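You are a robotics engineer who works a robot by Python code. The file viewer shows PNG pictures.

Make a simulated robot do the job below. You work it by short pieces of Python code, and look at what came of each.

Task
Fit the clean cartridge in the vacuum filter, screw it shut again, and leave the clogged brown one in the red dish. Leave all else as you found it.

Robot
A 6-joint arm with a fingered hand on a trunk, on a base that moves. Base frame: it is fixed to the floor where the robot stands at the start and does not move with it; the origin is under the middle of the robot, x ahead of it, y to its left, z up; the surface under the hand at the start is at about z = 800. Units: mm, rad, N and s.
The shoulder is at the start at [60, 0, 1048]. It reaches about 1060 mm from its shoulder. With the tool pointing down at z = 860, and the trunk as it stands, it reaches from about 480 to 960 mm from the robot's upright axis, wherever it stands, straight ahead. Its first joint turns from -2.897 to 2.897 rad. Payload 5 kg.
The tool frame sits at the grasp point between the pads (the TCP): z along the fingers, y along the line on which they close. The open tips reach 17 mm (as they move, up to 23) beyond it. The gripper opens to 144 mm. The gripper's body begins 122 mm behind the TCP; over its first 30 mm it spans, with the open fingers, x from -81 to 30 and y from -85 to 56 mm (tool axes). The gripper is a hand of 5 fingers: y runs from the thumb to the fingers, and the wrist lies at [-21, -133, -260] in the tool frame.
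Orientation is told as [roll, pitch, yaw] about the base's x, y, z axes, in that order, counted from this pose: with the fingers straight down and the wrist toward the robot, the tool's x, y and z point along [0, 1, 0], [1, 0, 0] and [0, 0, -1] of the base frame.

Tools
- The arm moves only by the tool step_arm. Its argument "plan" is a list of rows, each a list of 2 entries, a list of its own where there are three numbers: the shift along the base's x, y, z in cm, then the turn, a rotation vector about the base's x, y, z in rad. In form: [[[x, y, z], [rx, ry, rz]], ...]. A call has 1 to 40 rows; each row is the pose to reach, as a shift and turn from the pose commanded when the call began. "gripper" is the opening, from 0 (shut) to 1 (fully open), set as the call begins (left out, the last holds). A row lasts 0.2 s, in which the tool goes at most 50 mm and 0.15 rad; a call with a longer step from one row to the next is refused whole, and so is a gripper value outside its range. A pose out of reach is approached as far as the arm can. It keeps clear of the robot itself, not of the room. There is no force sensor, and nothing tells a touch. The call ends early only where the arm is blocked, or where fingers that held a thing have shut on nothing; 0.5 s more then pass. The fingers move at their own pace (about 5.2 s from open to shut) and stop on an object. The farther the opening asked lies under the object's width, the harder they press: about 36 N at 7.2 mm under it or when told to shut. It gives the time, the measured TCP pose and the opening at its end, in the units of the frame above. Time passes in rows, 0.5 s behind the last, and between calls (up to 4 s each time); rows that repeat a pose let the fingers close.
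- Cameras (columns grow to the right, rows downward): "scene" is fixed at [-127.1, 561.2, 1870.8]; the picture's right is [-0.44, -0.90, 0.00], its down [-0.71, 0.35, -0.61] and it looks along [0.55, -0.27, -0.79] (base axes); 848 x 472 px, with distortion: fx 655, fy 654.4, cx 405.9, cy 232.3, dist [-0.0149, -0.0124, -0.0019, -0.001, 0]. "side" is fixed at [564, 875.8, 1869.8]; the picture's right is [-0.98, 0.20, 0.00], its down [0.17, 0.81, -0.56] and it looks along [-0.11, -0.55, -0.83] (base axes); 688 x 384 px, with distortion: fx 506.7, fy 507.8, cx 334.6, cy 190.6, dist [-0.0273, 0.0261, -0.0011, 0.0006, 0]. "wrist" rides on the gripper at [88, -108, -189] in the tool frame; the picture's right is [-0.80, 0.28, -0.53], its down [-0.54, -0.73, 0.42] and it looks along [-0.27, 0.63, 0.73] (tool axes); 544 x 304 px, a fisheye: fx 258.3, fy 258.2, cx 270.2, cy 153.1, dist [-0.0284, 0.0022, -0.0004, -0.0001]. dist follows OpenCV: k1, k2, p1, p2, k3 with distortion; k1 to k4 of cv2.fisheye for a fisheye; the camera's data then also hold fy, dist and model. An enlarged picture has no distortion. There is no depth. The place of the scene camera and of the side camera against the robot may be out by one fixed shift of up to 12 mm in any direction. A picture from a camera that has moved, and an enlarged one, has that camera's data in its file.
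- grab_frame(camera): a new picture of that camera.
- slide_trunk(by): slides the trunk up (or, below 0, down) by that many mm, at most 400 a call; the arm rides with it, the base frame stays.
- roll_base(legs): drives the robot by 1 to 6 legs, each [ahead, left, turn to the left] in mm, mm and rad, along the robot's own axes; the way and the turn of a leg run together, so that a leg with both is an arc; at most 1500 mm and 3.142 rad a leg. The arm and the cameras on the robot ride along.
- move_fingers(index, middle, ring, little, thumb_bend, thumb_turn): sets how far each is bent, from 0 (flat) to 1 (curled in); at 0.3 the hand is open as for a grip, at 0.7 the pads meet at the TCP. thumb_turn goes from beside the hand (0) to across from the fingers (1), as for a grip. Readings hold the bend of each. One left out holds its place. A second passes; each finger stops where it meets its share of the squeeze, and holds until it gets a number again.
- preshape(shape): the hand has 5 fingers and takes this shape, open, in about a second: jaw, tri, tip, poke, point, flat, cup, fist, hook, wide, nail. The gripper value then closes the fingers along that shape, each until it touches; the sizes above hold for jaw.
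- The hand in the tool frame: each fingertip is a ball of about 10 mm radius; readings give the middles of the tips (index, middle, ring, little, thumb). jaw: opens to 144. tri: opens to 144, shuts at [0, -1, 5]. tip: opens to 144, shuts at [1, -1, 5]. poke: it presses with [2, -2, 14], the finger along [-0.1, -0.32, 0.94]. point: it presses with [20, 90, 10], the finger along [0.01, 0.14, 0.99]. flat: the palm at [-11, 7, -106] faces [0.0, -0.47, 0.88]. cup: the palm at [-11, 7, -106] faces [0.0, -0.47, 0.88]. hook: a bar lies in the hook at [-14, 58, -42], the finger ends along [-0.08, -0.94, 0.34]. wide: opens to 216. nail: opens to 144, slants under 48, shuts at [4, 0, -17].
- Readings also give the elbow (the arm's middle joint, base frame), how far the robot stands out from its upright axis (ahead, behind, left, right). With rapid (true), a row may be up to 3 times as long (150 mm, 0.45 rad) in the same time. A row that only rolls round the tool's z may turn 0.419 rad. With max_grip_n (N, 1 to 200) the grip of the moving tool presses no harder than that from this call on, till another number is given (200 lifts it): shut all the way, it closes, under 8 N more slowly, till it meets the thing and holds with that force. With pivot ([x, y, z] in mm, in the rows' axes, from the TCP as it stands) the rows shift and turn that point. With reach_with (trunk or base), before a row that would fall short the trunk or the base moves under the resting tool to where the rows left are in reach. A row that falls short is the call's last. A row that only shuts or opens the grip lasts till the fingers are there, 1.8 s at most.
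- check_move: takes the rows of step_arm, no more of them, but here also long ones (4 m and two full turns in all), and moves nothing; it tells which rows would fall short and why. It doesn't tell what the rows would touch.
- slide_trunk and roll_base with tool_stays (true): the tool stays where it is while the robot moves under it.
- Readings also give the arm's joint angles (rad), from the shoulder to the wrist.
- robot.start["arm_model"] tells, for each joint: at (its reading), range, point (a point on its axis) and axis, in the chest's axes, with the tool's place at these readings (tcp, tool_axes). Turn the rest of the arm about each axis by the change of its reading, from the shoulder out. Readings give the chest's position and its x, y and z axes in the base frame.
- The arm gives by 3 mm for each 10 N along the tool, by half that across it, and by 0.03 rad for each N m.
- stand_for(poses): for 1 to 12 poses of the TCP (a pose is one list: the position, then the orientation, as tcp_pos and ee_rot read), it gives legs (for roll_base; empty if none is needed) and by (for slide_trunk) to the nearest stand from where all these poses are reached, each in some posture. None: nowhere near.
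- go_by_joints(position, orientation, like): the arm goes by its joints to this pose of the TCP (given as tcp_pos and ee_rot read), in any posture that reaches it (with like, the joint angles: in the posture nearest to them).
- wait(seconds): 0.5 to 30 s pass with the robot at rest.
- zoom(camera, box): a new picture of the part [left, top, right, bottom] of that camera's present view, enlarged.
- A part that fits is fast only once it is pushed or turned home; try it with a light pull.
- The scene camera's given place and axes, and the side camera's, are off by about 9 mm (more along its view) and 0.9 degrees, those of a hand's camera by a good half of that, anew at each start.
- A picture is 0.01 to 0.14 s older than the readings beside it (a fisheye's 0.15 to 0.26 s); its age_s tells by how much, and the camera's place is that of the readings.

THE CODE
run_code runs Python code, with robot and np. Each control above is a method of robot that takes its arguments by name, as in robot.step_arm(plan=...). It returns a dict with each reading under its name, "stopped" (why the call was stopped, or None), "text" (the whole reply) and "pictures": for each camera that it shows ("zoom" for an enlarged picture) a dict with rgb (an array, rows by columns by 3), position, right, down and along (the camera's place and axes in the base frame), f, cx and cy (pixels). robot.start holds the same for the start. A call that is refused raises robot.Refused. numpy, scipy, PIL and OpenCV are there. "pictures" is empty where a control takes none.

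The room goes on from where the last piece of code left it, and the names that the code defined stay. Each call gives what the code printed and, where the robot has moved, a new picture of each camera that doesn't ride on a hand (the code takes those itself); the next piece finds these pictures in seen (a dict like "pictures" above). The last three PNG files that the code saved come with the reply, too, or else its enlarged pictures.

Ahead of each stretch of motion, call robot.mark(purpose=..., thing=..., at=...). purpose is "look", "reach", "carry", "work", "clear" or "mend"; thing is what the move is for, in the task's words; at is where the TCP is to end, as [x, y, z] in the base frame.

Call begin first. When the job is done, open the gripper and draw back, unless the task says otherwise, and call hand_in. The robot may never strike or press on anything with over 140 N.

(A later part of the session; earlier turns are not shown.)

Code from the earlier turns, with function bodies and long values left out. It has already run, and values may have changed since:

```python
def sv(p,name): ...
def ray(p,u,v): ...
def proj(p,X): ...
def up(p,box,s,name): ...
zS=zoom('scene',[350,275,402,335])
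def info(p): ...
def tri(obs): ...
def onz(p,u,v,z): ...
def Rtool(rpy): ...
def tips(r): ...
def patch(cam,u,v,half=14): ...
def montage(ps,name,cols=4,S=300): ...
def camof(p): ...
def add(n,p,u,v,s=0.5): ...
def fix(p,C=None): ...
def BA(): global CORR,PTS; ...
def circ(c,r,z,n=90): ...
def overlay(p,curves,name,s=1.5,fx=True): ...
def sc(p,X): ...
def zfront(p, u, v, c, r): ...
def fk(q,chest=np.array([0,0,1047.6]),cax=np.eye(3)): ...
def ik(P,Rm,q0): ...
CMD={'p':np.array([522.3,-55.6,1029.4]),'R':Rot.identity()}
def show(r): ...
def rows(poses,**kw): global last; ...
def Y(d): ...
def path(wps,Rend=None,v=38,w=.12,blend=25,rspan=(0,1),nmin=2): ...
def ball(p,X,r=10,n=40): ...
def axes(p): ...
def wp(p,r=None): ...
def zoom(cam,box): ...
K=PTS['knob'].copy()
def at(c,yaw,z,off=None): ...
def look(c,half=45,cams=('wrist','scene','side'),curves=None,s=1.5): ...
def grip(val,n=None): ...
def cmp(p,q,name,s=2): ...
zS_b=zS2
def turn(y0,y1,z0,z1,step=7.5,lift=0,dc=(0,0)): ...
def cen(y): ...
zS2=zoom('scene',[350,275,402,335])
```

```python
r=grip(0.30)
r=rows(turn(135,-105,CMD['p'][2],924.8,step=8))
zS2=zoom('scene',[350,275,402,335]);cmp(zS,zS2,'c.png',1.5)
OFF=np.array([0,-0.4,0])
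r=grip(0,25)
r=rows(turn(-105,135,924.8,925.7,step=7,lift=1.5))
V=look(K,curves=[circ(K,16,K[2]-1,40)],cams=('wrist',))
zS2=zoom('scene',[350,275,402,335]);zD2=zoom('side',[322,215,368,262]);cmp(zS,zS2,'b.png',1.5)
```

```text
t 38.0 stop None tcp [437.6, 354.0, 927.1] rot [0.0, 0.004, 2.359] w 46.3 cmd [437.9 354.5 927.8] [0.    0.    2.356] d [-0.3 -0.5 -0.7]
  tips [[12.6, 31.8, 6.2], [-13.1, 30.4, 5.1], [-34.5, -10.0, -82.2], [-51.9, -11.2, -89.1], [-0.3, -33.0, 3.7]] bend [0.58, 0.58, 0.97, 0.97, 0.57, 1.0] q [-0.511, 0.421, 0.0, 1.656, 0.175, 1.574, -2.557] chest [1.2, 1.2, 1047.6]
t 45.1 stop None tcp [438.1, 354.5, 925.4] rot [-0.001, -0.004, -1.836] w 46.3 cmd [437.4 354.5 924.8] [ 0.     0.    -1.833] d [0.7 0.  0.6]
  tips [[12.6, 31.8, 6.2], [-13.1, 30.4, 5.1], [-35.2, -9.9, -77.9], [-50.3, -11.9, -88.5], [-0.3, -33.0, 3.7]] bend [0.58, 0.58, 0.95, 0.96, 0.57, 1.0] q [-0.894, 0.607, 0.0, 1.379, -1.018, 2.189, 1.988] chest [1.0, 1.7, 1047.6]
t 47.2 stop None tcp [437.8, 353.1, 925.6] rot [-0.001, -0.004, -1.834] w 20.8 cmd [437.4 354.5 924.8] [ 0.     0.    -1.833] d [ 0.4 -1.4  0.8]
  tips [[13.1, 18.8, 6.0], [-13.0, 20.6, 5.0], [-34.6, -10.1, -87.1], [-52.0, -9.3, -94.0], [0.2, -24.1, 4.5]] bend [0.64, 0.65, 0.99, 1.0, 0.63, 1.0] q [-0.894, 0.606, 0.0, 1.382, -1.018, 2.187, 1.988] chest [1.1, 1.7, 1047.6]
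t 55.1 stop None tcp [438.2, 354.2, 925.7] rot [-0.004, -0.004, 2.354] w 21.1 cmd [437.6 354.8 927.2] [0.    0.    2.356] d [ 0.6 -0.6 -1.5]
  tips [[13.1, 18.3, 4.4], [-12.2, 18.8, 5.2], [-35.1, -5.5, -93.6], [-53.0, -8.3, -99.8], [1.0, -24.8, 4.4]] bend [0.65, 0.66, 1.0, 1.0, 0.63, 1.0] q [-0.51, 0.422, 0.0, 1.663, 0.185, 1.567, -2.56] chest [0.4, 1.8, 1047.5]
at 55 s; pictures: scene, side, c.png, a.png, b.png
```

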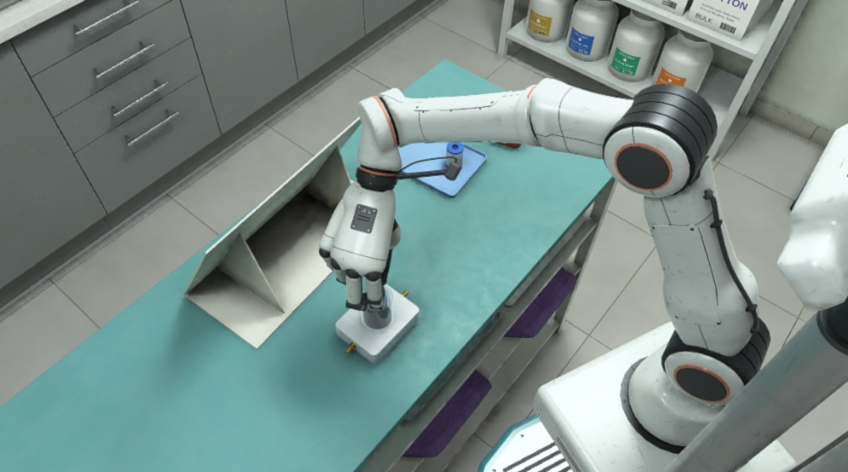

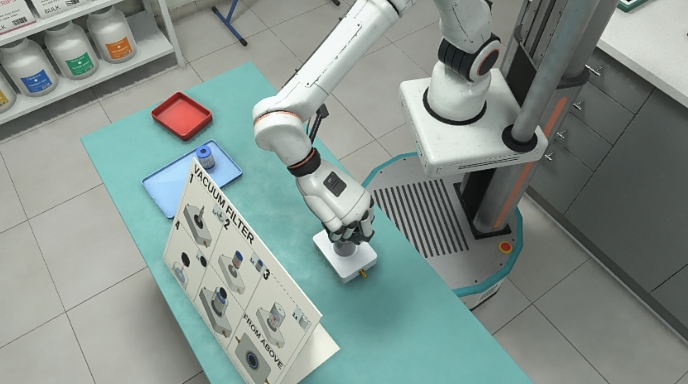

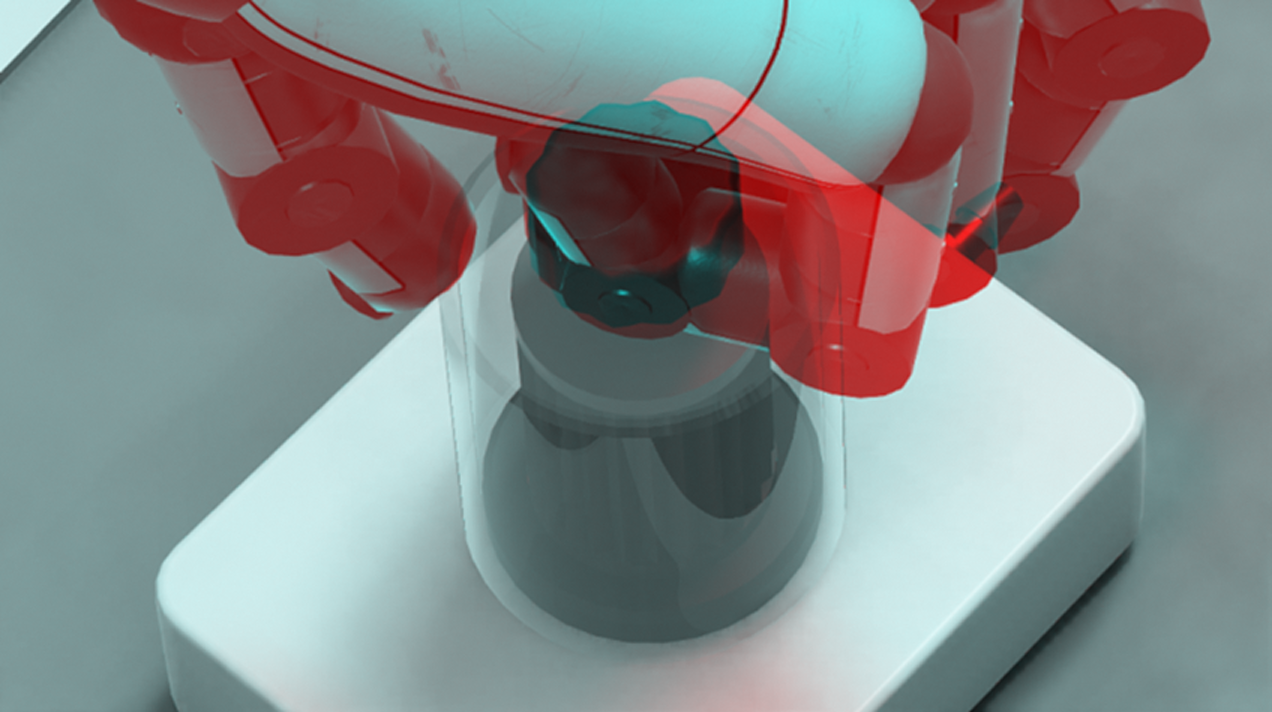

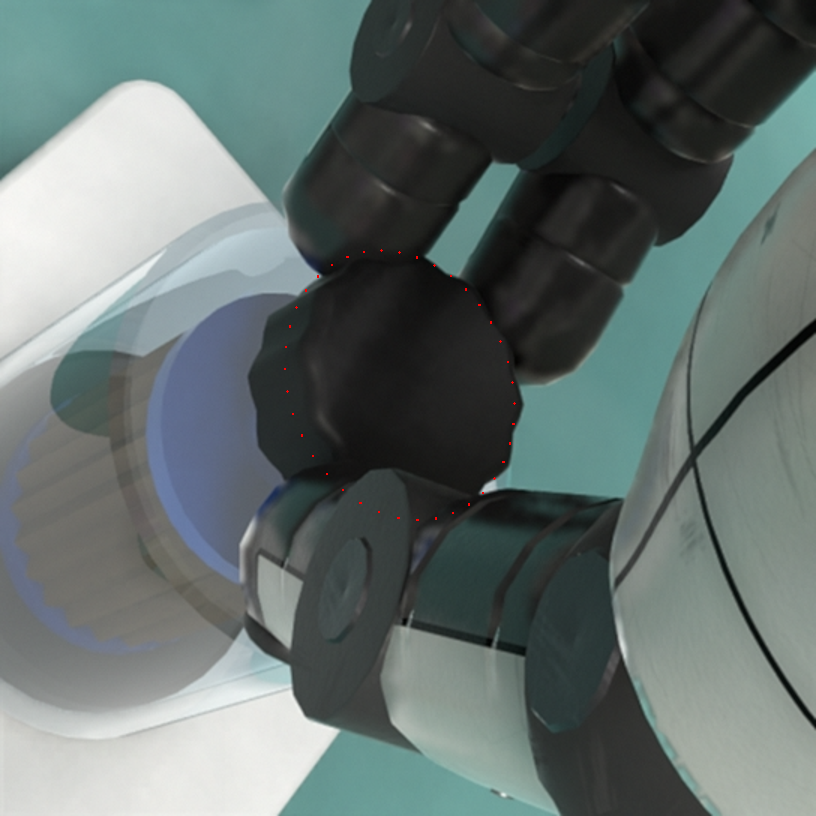

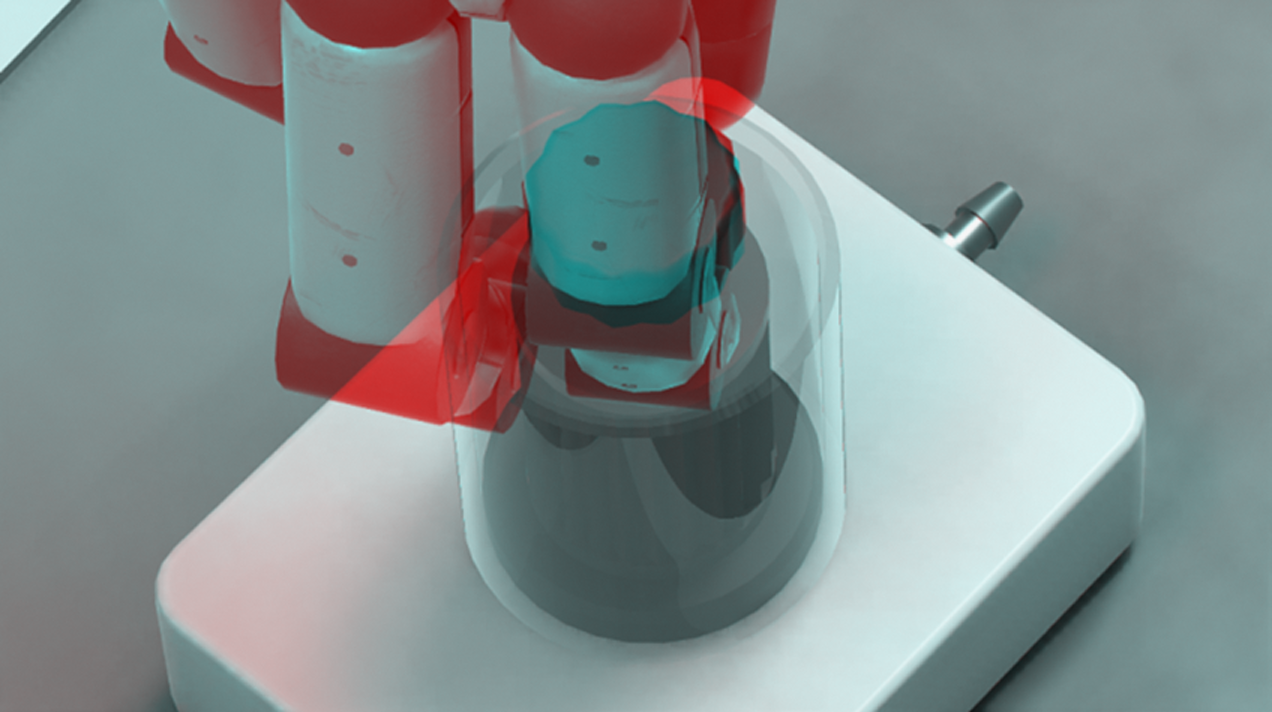

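```python
r=grip(0.30)
V=look(K,curves=[circ(K,16,K[2]-1,40)],cams=('wrist',)); sv(V['wrist'],'c.png')
r=rows(turn(135,-105,CMD['p'][2],925.2,step=8))
r=grip(0,25)
r=rows(turn(-105,135,925.2,926.1,step=7,lift=2))
V=look(K,curves=[circ(K,16,K[2]-1,40)],cams=('wrist',))
zS2=zoom('scene',[350,275,402,335]);zD2=zoom('side',[322,215,368,262]);cmp(zS,zS2,'b.png',1.5)
```

```text
t 56.6 stop None tcp [438.4, 354.0, 927.2] rot [0.002, -0.001, 2.354] w 42.1 cmd [437.6 354.8 927.2] [0.    0.    2.356] d [ 0.8 -0.8  0. ]
  tips [[13.0, 32.2, 5.9], [-11.9, 30.9, 6.0], [-34.5, -9.7, -79.7], [-52.4, -11.6, -88.6], [-0.7, -32.8, 3.7]] bend [0.58, 0.58, 0.95, 0.97, 0.58, 1.0] q [-0.511, 0.422, 0.0, 1.656, 0.178, 1.574, -2.553] chest [0.5, 2.0, 1047.5]
t 63.7 stop None tcp [437.2, 354.1, 925.9] rot [0.001, -0.006, -1.832] w 42.1 cmd [437.3 354.1 925.2] [ 0.     0.    -1.833] d [-0.1 -0.   0.7]
  tips [[13.0, 32.2, 5.9], [-11.9, 30.9, 6.0], [-34.8, -9.6, -78.4], [-51.7, -12.5, -88.3], [-0.7, -32.8, 3.7]] bend [0.58, 0.58, 0.95, 0.96, 0.58, 1.0] q [-0.895, 0.607, 0.0, 1.379, -1.019, 2.189, 1.988] chest [-0.3, 1.8, 1048.7]
t 65.3 stop None tcp [437.4, 353.8, 925.6] rot [-0.001, -0.004, -1.83] w 21.4 cmd [437.3 354.1 925.2] [ 0.     0.    -1.833] d [ 0.1 -0.3  0.4]
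  tips [[14.0, 18.7, 6.2], [-11.9, 20.0, 5.6], [-35.1, -9.9, -87.3], [-50.7, -9.2, -95.8], [0.5, -23.2, 4.0]] bend [0.64, 0.65, 0.99, 1.0, 0.63, 1.0] q [-0.895, 0.606, 0.0, 1.381, -1.019, 2.187, 1.986] chest [-0.3, 1.7, 1048.7]
t 73.2 stop None tcp [437.9, 354.1, 926.1] rot [0.0, -0.002, 2.353] w 20.7 cmd [437.6 354.8 928.1] [0.    0.    2.356] d [ 0.3 -0.7 -2. ]
  tips [[14.0, 18.7, 6.2], [-13.0, 18.3, 4.4], [-35.0, -7.5, -92.5], [-53.8, -8.2, -100.3], [0.7, -23.5, 4.1]] bend [0.65, 0.66, 1.0, 1.0, 0.63, 1.0] q [-0.511, 0.424, 0.0, 1.66, 0.18, 1.571, -2.557] chest [1.1, 1.0, 1047.6]
at 73 s; pictures: scene, side, c.png, a.png, b.png
```

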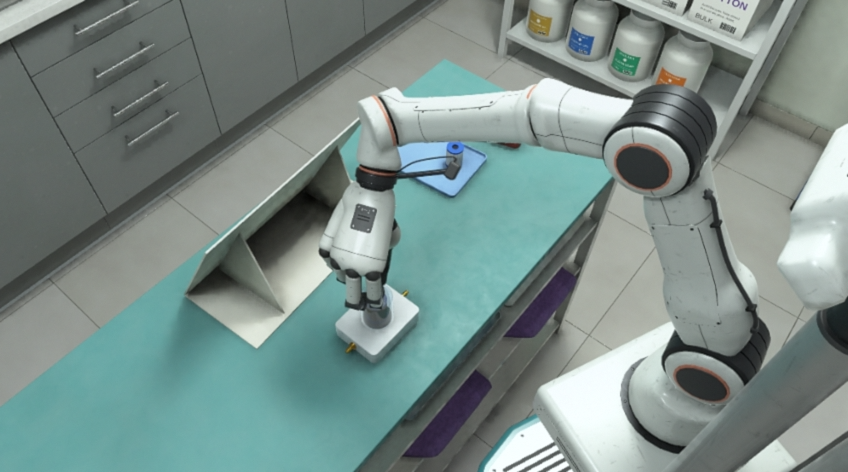

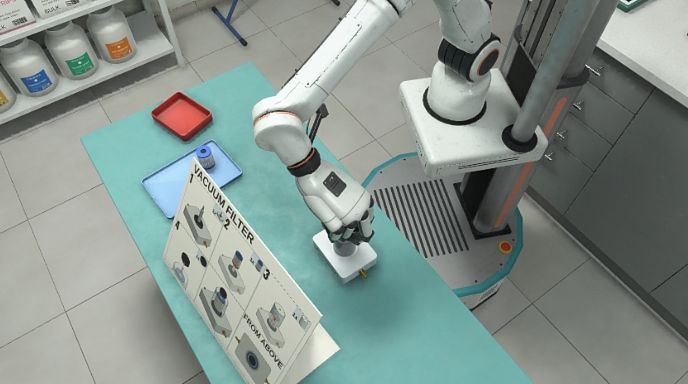

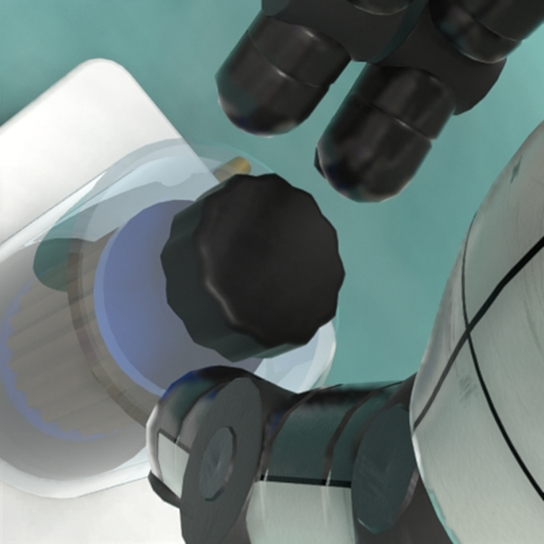

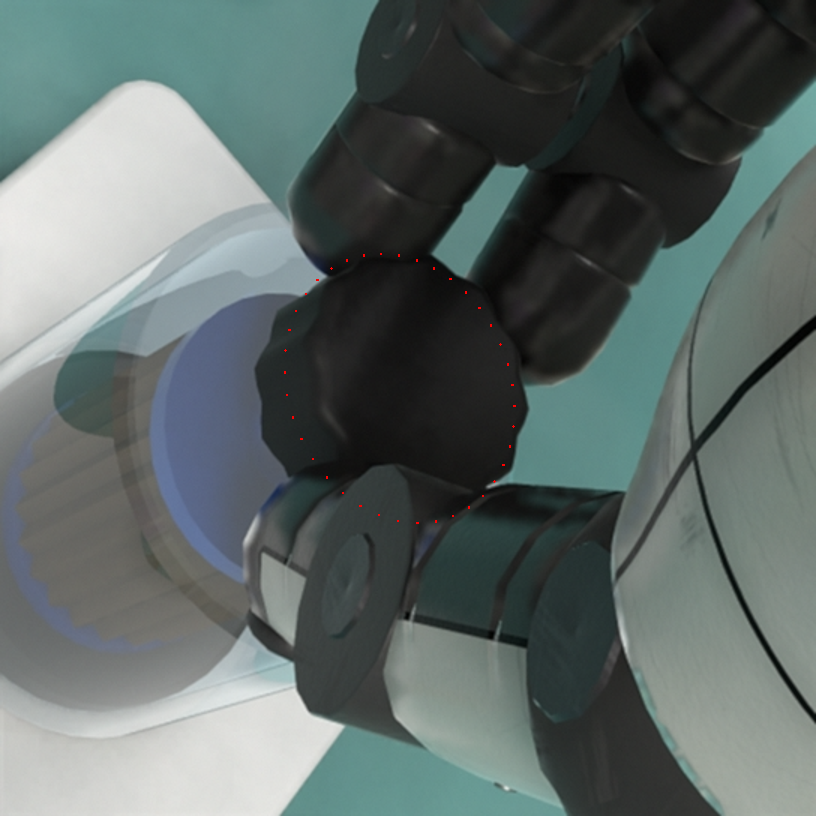

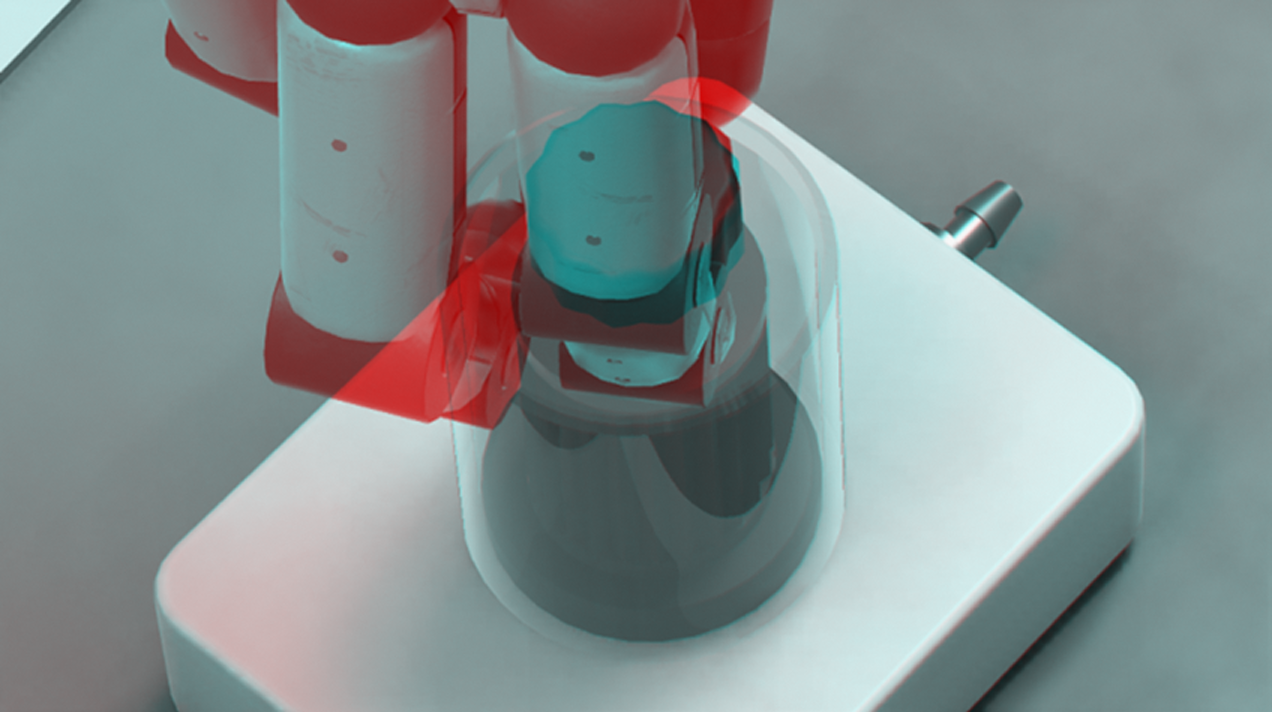

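```python
TOTAL=915
def unscrew(z):
    global V,TOTAL
    grip(0.30)
    rows(turn(135,-105,CMD['p'][2],z,step=8))
    grip(0,25)
    r=rows(turn(-105,135,z,z+.7,step=7,lift=1.7));TOTAL+=240
    V=look(K,curves=[circ(K,16,K[2]-1,40)],cams=('wrist',))
    zS2=zoom('scene',[350,275,402,335]);cmp(zS,zS2,'b.png',1)
    print('total',TOTAL);return r
r=unscrew(925.6)
```

```text
t 74.8 stop None tcp [437.5, 353.2, 928.5] rot [0.002, -0.002, 2.353] w 43.1 cmd [437.6 354.8 928.1] [0.    0.    2.356] d [-0.1 -1.6  0.4]
  tips [[12.6, 31.6, 6.0], [-12.1, 31.9, 5.5], [-35.1, -9.4, -78.8], [-50.5, -11.3, -88.3], [0.3, -33.0, 4.3]] bend [0.58, 0.58, 0.95, 0.97, 0.58, 1.0] q [-0.511, 0.421, 0.0, 1.656, 0.176, 1.576, -2.553] chest [1.1, 1.3, 1047.6]
t 81.8 stop None tcp [437.1, 353.7, 925.5] rot [0.001, -0.006, -1.833] w 43.2 cmd [437.3 354.1 925.6] [ 0.     0.    -1.833] d [-0.2 -0.4 -0.1]
  tips [[12.6, 31.6, 6.0], [-12.1, 31.9, 5.5], [-34.8, -9.4, -78.7], [-50.9, -11.9, -88.0], [0.3, -33.0, 4.3]] bend [0.58, 0.58, 0.95, 0.96, 0.58, 1.0] q [-0.895, 0.604, 0.0, 1.382, -1.019, 2.19, 1.986] chest [0.8, 1.9, 1047.3]
t 83.5 stop None tcp [437.4, 353.9, 925.4] rot [0.002, -0.002, -1.828] w 22.4 cmd [437.3 354.1 925.6] [ 0.     0.    -1.833] d [ 0.1 -0.2 -0.2]
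  tips [[12.1, 20.0, 4.9], [-12.9, 19.8, 5.0], [-34.5, -9.6, -85.3], [-50.3, -9.4, -93.7], [0.9, -23.3, 3.8]] bend [0.64, 0.65, 0.98, 1.0, 0.63, 1.0] q [-0.895, 0.604, 0.0, 1.382, -1.021, 2.189, 1.984] chest [0.9, 1.9, 1047.3]
t 91.4 stop None tcp [440.0, 353.7, 926.8] rot [-0.003, 0.001, 2.357] w 21.1 cmd [437.6 354.8 928. ] [0.    0.    2.356] d [ 2.4 -1.1 -1.2]
  tips [[12.1, 20.0, 4.9], [-12.9, 19.8, 5.0], [-36.6, -5.9, -92.3], [-51.8, -8.0, -100.3], [1.4, -22.7, 4.1]] bend [0.64, 0.66, 1.0, 1.0, 0.63, 1.0] q [-0.511, 0.421, 0.0, 1.66, 0.18, 1.569, -2.56] chest [1.1, 0.4, 1048.4]
total 1155
at 91 s; pictures: scene, side, a.png, b.png
```

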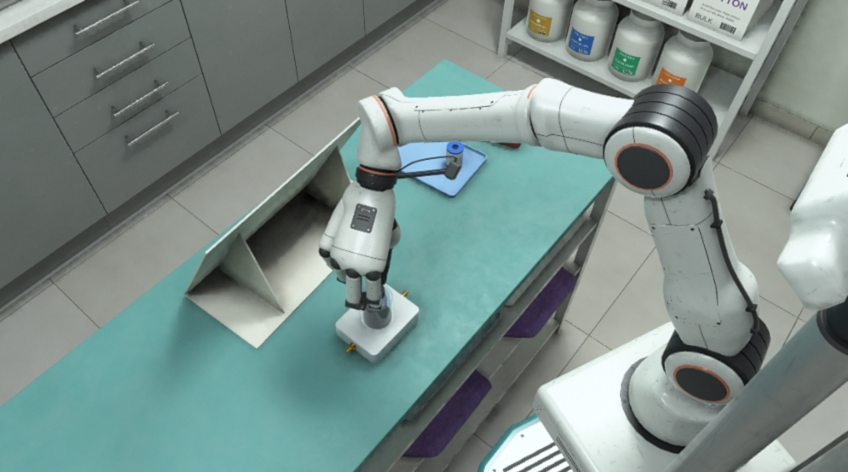

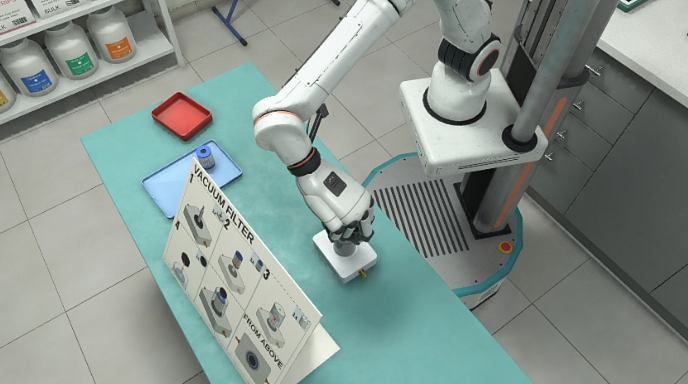

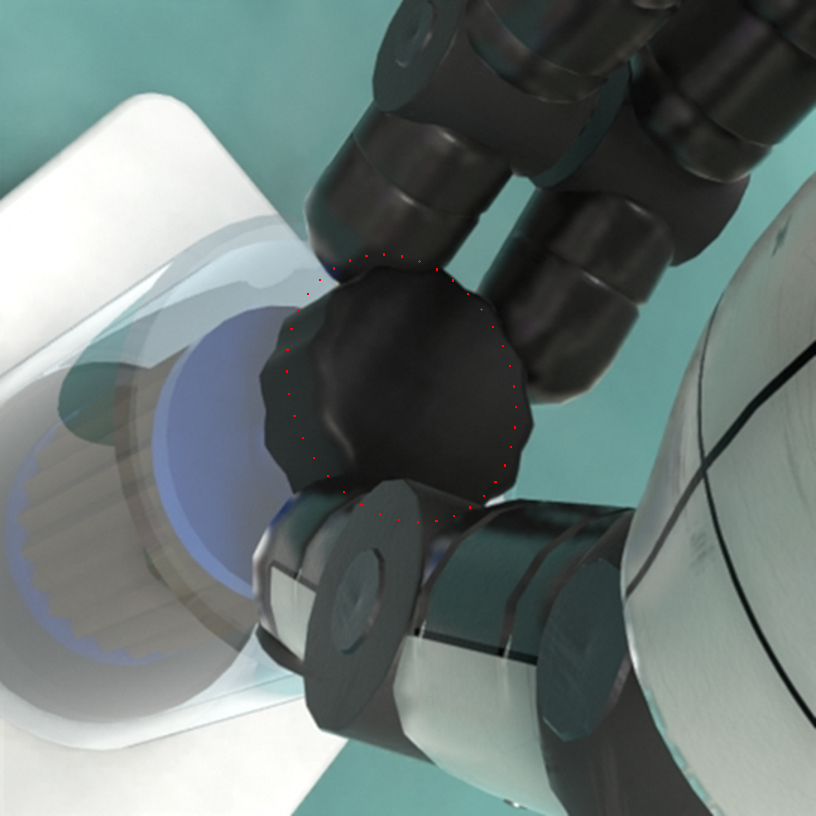

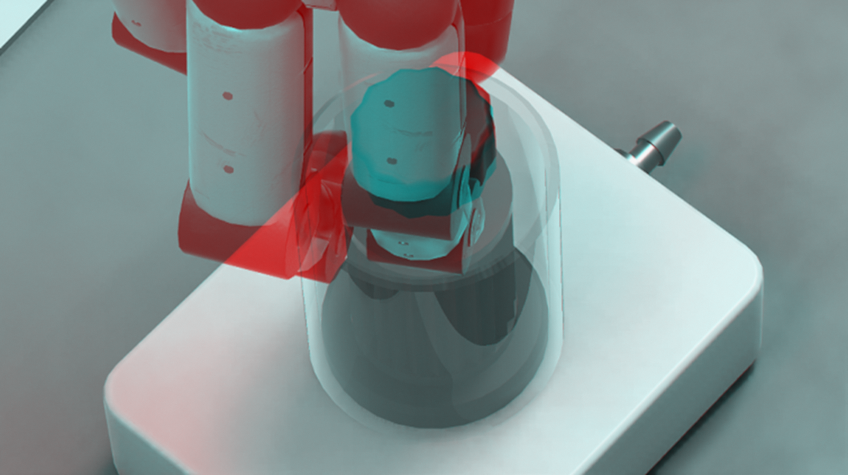

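```python
r=unscrew(926.0)
```

```text
t 93.1 stop None tcp [438.1, 353.9, 928.8] rot [0.002, 0.002, 2.356] w 42.9 cmd [437.6 354.8 928. ] [0.    0.    2.356] d [ 0.5 -0.9  0.8]
  tips [[11.4, 31.2, 6.2], [-11.9, 30.7, 4.6], [-36.4, -10.1, -79.0], [-51.9, -9.9, -88.7], [0.1, -32.5, 4.6]] bend [0.58, 0.58, 0.95, 0.97, 0.58, 1.0] q [-0.513, 0.421, 0.0, 1.656, 0.175, 1.574, -2.553] chest [1.0, 0.6, 1048.4]
t 100.0 stop None tcp [436.6, 354.2, 926.8] rot [-0.004, -0.003, -1.834] w 43.0 cmd [437.3 354.1 926. ] [ 0.     0.    -1.833] d [-0.7  0.1  0.8]
  tips [[11.4, 31.2, 6.2], [-11.9, 30.7, 4.6], [-34.9, -10.1, -79.2], [-50.5, -10.9, -87.4], [0.1, -32.5, 4.6]] bend [0.58, 0.58, 0.95, 0.96, 0.58, 1.0] q [-0.894, 0.602, 0.0, 1.382, -1.018, 2.189, 1.986] chest [1.7, 2.7, 1047.6]
t 101.7 stop None tcp [437.6, 354.1, 926.0] rot [-0.004, -0.005, -1.834] w 20.5 cmd [437.3 354.1 926. ] [ 0.     0.    -1.833] d [ 0.3 -0.   0. ]
  tips [[13.8, 20.2, 6.0], [-13.2, 18.9, 5.6], [-35.5, -9.5, -87.0], [-51.0, -8.9, -94.7], [-0.1, -24.1, 4.9]] bend [0.64, 0.65, 0.99, 1.0, 0.63, 1.0] q [-0.894, 0.606, 0.0, 1.379, -1.019, 2.19, 1.984] chest [1.6, 2.7, 1047.6]
t 109.5 stop None tcp [437.5, 352.8, 927.3] rot [-0.007, -0.003, 2.357] w 19.0 cmd [437.6 354.8 928.4] [0.    0.    2.356] d [-0.1 -2.  -1.1]
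  tips [[12.9, 19.3, 6.0], [-12.7, 19.2, 5.6], [-34.8, -5.8, -92.6], [-52.6, -7.8, -99.4], [-0.1, -24.1, 4.9]] bend [0.64, 0.65, 1.0, 1.0, 0.63, 1.0] q [-0.51, 0.419, 0.0, 1.663, 0.183, 1.569, -2.564] chest [0.8, 0.7, 1047.8]
total 1395
at 110 s; pictures: scene, side, a.png, b.png
```

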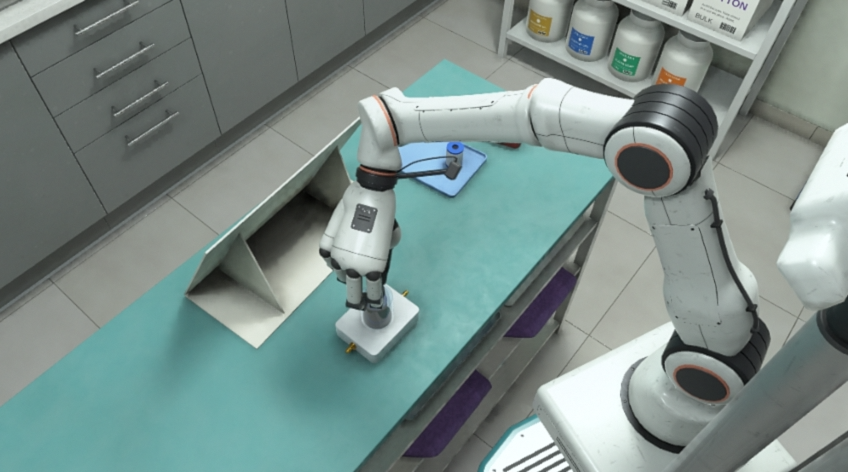

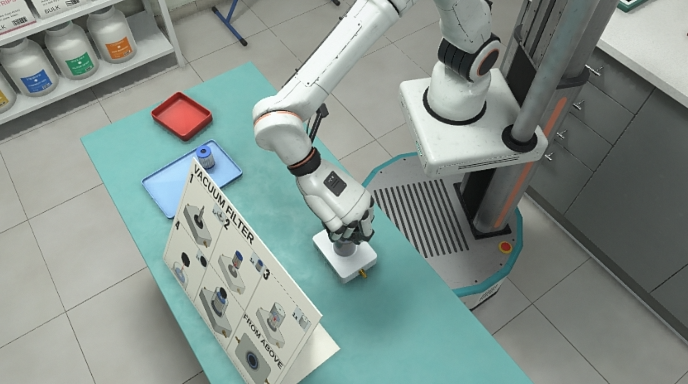

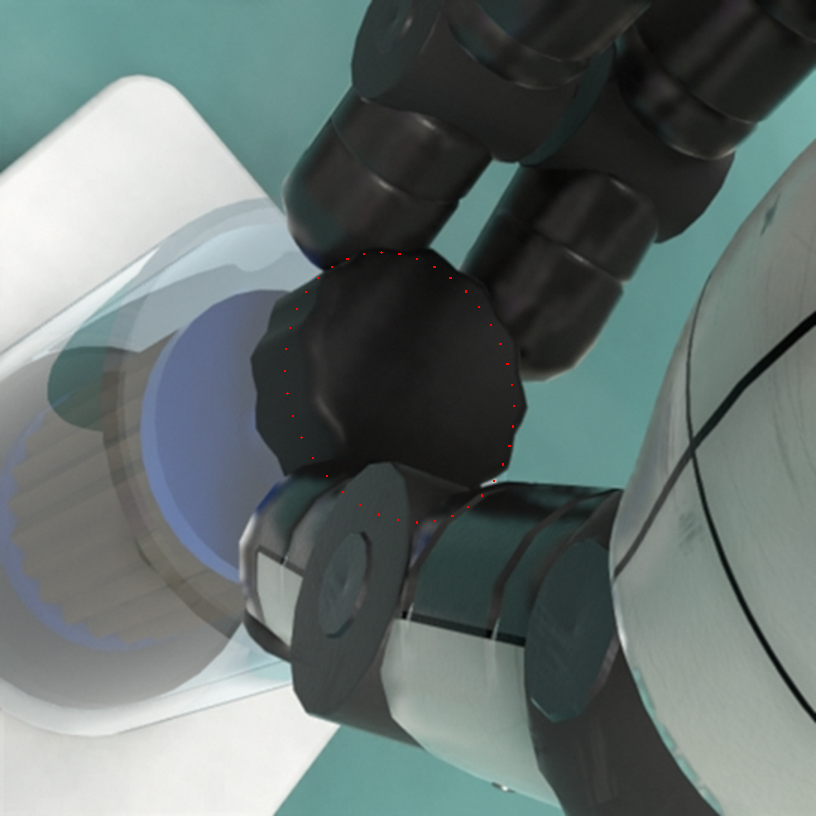

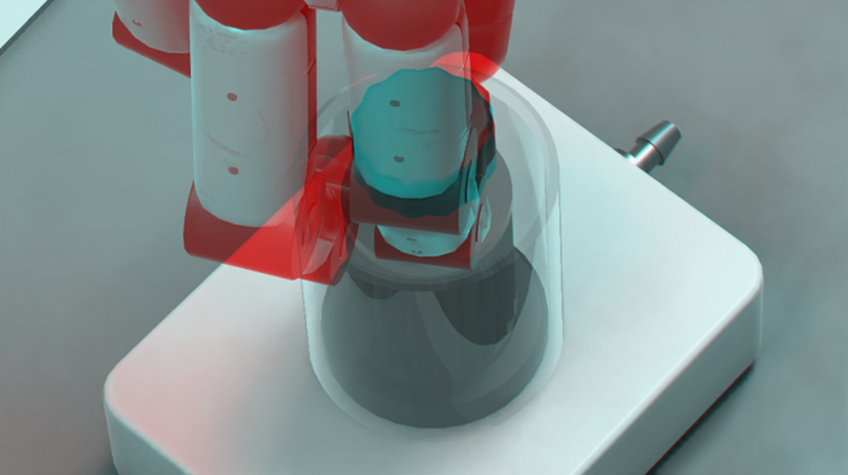

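```python
r=unscrew(926.6)
```

```text
t 111.2 stop None tcp [438.1, 354.5, 929.2] rot [0.001, 0.002, 2.356] w 44.8 cmd [437.6 354.8 928.4] [0.    0.    2.356] d [ 0.5 -0.3  0.8]
  tips [[12.0, 31.6, 4.5], [-13.3, 31.1, 7.0], [-34.7, -9.1, -79.5], [-51.7, -10.5, -89.7], [0.5, -33.4, 4.1]] bend [0.58, 0.58, 0.95, 0.97, 0.57, 1.0] q [-0.513, 0.419, 0.0, 1.658, 0.176, 1.576, -2.555] chest [0.6, 1.0, 1047.8]
t 118.1 stop None tcp [437.3, 352.7, 926.6] rot [0.006, -0.001, -1.832] w 44.8 cmd [437.3 354.1 926.6] [ 0.     0.    -1.833] d [ 0.  -1.4  0. ]
  tips [[12.0, 31.6, 4.5], [-13.3, 31.1, 7.0], [-35.2, -9.7, -77.8], [-51.3, -11.4, -87.6], [0.5, -33.4, 4.1]] bend [0.58, 0.58, 0.95, 0.96, 0.57, 1.0] q [-0.895, 0.602, 0.0, 1.386, -1.016, 2.18, 1.997] chest [1.2, 1.3, 1046.9]
t 120.0 stop None tcp [437.1, 352.5, 926.8] rot [0.005, -0.001, -1.831] w 22.1 cmd [437.3 354.1 926.6] [ 0.     0.    -1.833] d [-0.2 -1.6  0.2]
  tips [[12.8, 19.7, 5.4], [-11.8, 19.2, 5.6], [-35.2, -9.8, -85.7], [-51.0, -10.8, -94.8], [0.6, -22.7, 4.8]] bend [0.65, 0.65, 0.99, 1.0, 0.63, 1.0] q [-0.895, 0.6, 0.0, 1.388, -1.014, 2.178, 1.995] chest [1.1, 1.3, 1046.9]
t 128.0 stop None tcp [438.3, 354.3, 929.3] rot [0.002, -0.005, 2.355] w 21.4 cmd [437.6 354.8 929. ] [0.    0.    2.356] d [ 0.7 -0.5  0.3]
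  tips [[12.1, 20.2, 4.8], [-11.8, 19.2, 5.6], [-35.2, -5.9, -93.9], [-53.2, -6.7, -100.6], [-0.5, -22.3, 3.7]] bend [0.65, 0.65, 1.0, 1.0, 0.63, 1.0] q [-0.511, 0.424, 0.0, 1.651, 0.176, 1.583, -2.557] chest [1.6, 1.2, 1047.3]
total 1635
at 128 s; pictures: scene, side, a.png, b.png
```

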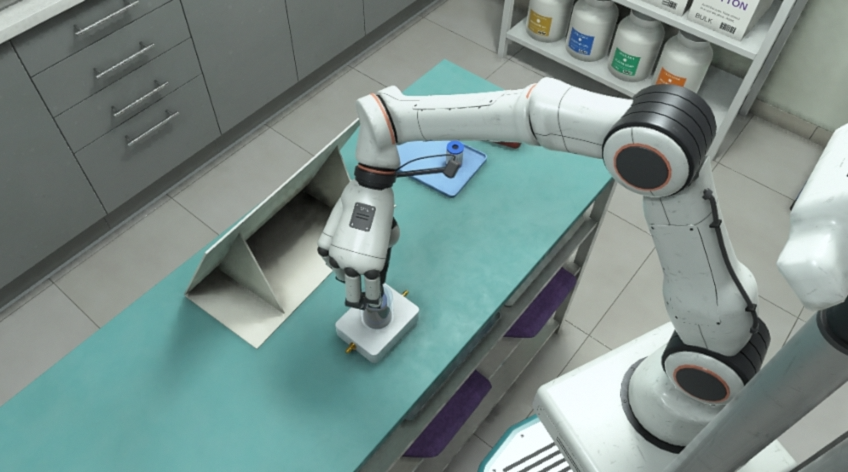

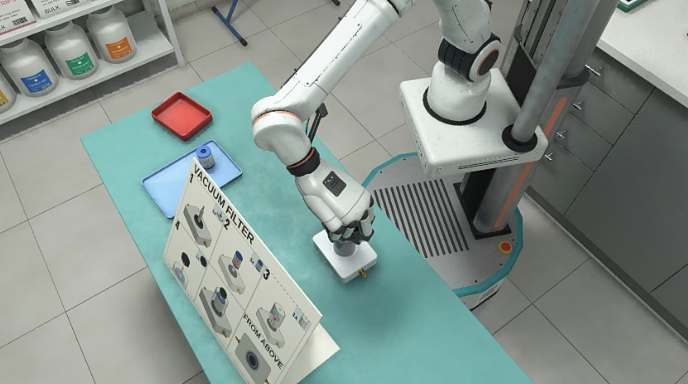

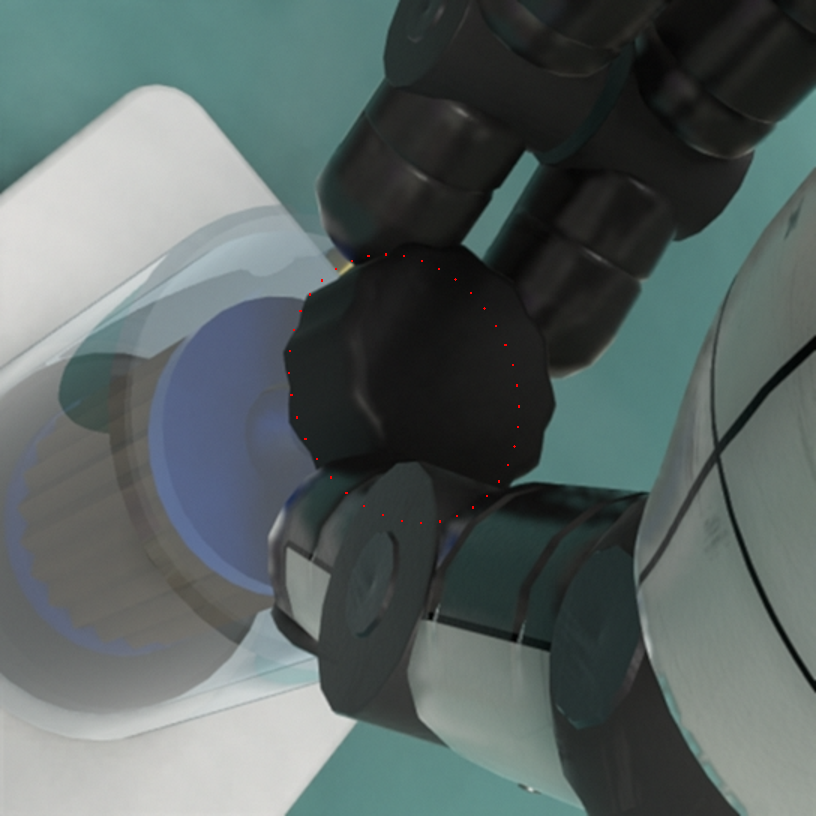

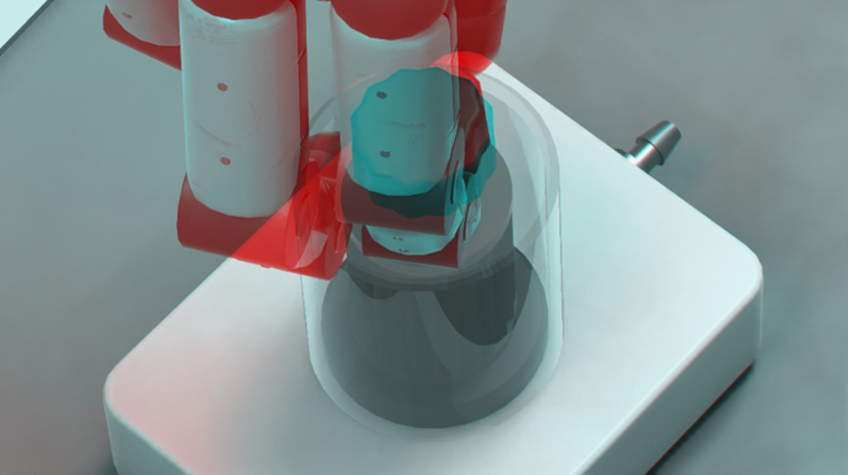

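```python
KS=np.array([505,85,816.3])
robot.mark(purpose='carry',thing='black knob, to a free spot on the table',at=KS.tolist())
p0=CMD['p'].copy()
pl=[(p0+[0,0,d],CMD['R']) for d in (2,6,13)]
CMDs=dict(CMD);CMD['p']=pl[-1][0]
pl2=path([p0+[0,0,50],[490,160,950],KS+[0,0,45],KS+[0,0,8]],Y(45),v=26,blend=40,rspan=(.05,.85));CMD.update(CMDs)
pl=pl+pl2[1:]+[(KS+[0,0,d],Y(45)) for d in (4,1.5,0)]
print(len(pl));r=rows(pl)
zS3=zoom('scene',[350,275,402,335]);zD3=zoom('side',[322,215,368,262])
V=look(KS-[0,0,8],cams=('wrist','scene','side'))
```

```text
27
t 133.9 stop None tcp [505.2, 84.6, 818.0] rot [-0.002, 0.003, 0.783] w 21.9 cmd [505.   85.  816.3] [0.    0.    0.785] d [ 0.2 -0.4  1.7]
  tips [[12.1, 19.2, 4.9], [-11.8, 19.2, 5.6], [-35.2, -5.9, -93.9], [-53.2, -6.7, -100.6], [-0.5, -22.3, 3.7]] bend [0.65, 0.65, 1.0, 1.0, 0.63, 1.0] q [0.07, 0.166, 0.0, 2.358, 1.121, 0.571, -2.117] chest [1.1, 0.5, 1049.4]
at 134 s; pictures: scene, side, a.png, b.png, c.png
```

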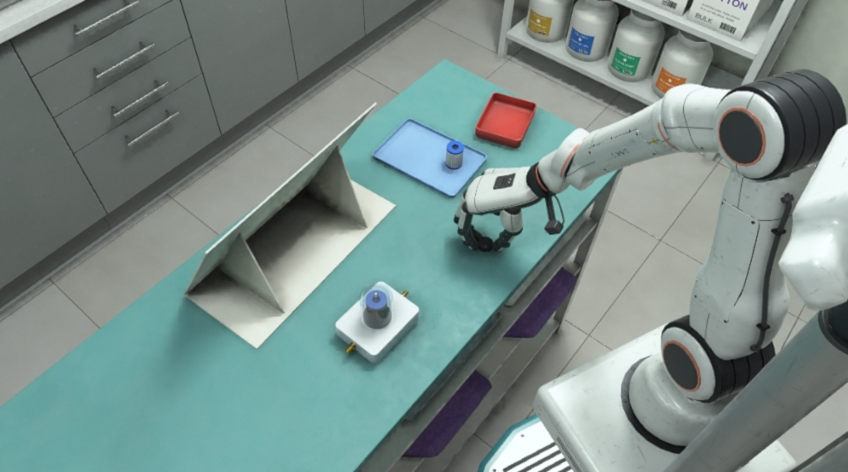

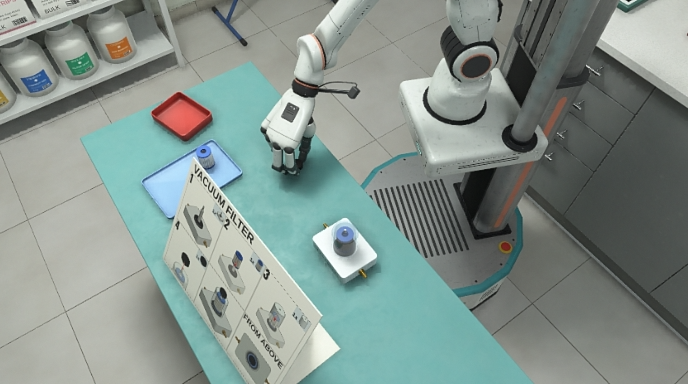

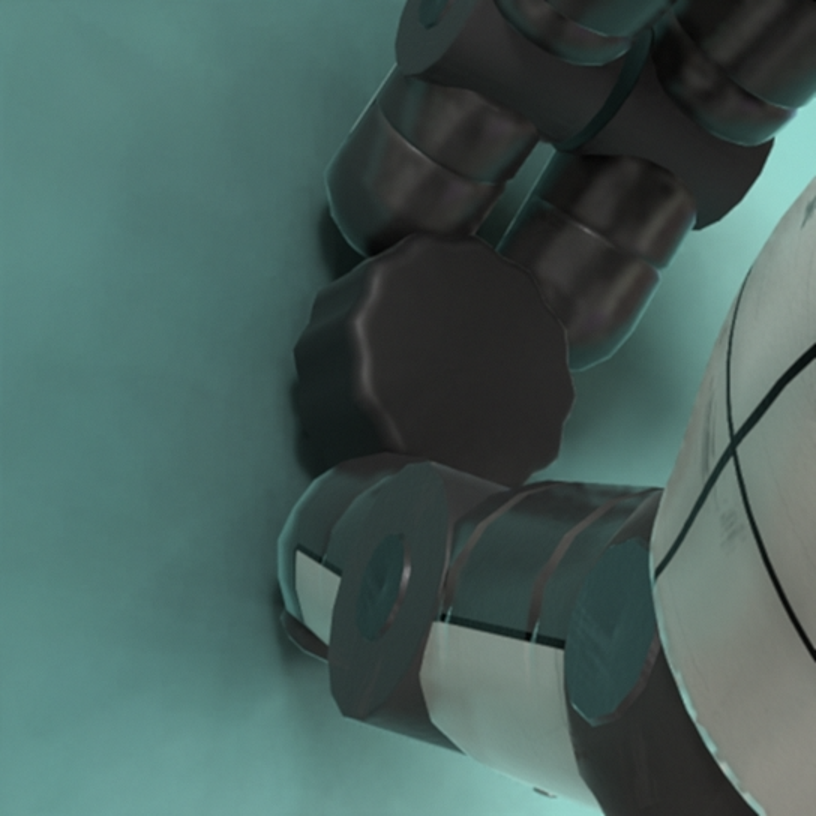

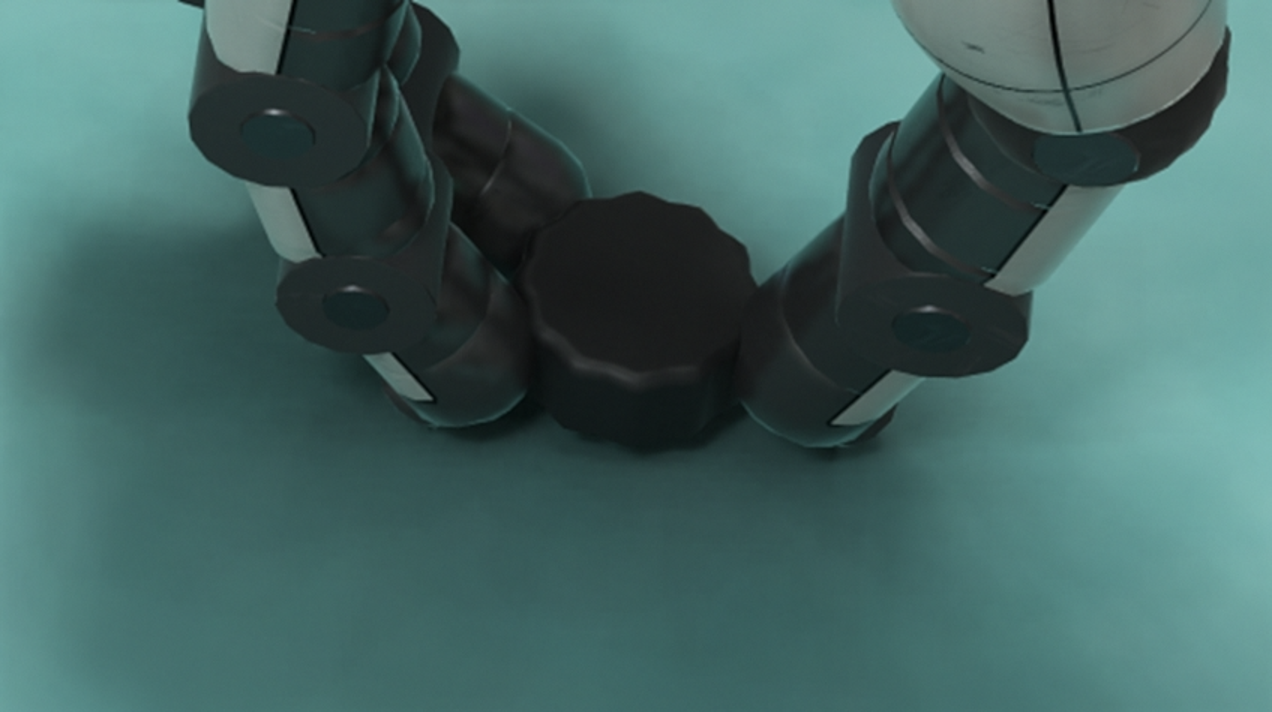

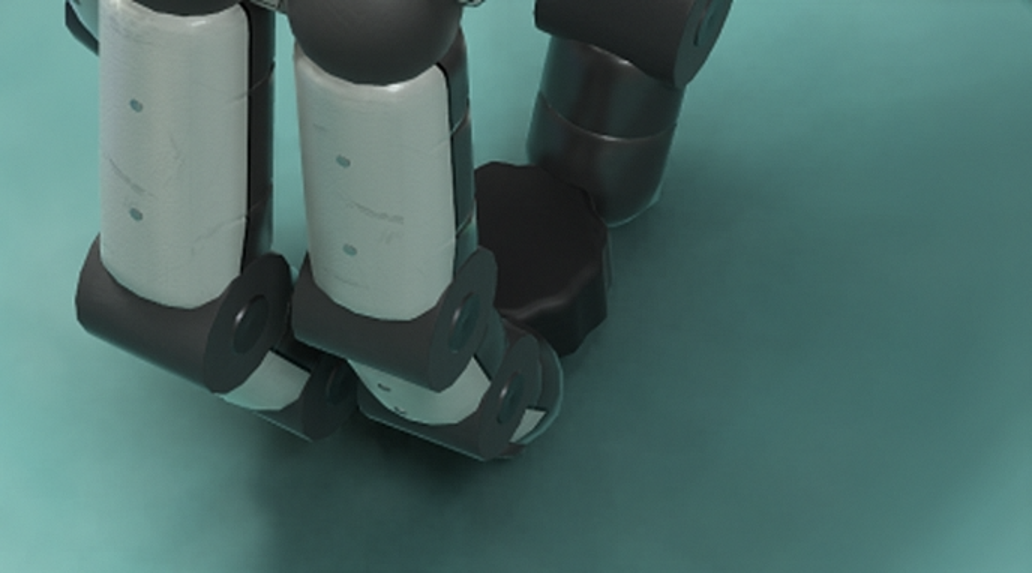

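```python
Vk=V
zS3=zoom('scene',[356,281,396,321]);zD3=zoom('side',[329,219,361,251])
cv=[circ(K,3,916,20),circ(K,4,910,20),circ(K,29,905)]
overlay(zS3,cv,'a.png',1.6);overlay(zD3,cv,'b.png',2)
```

```text
at 134 s; pictures: a.png, b.png
```

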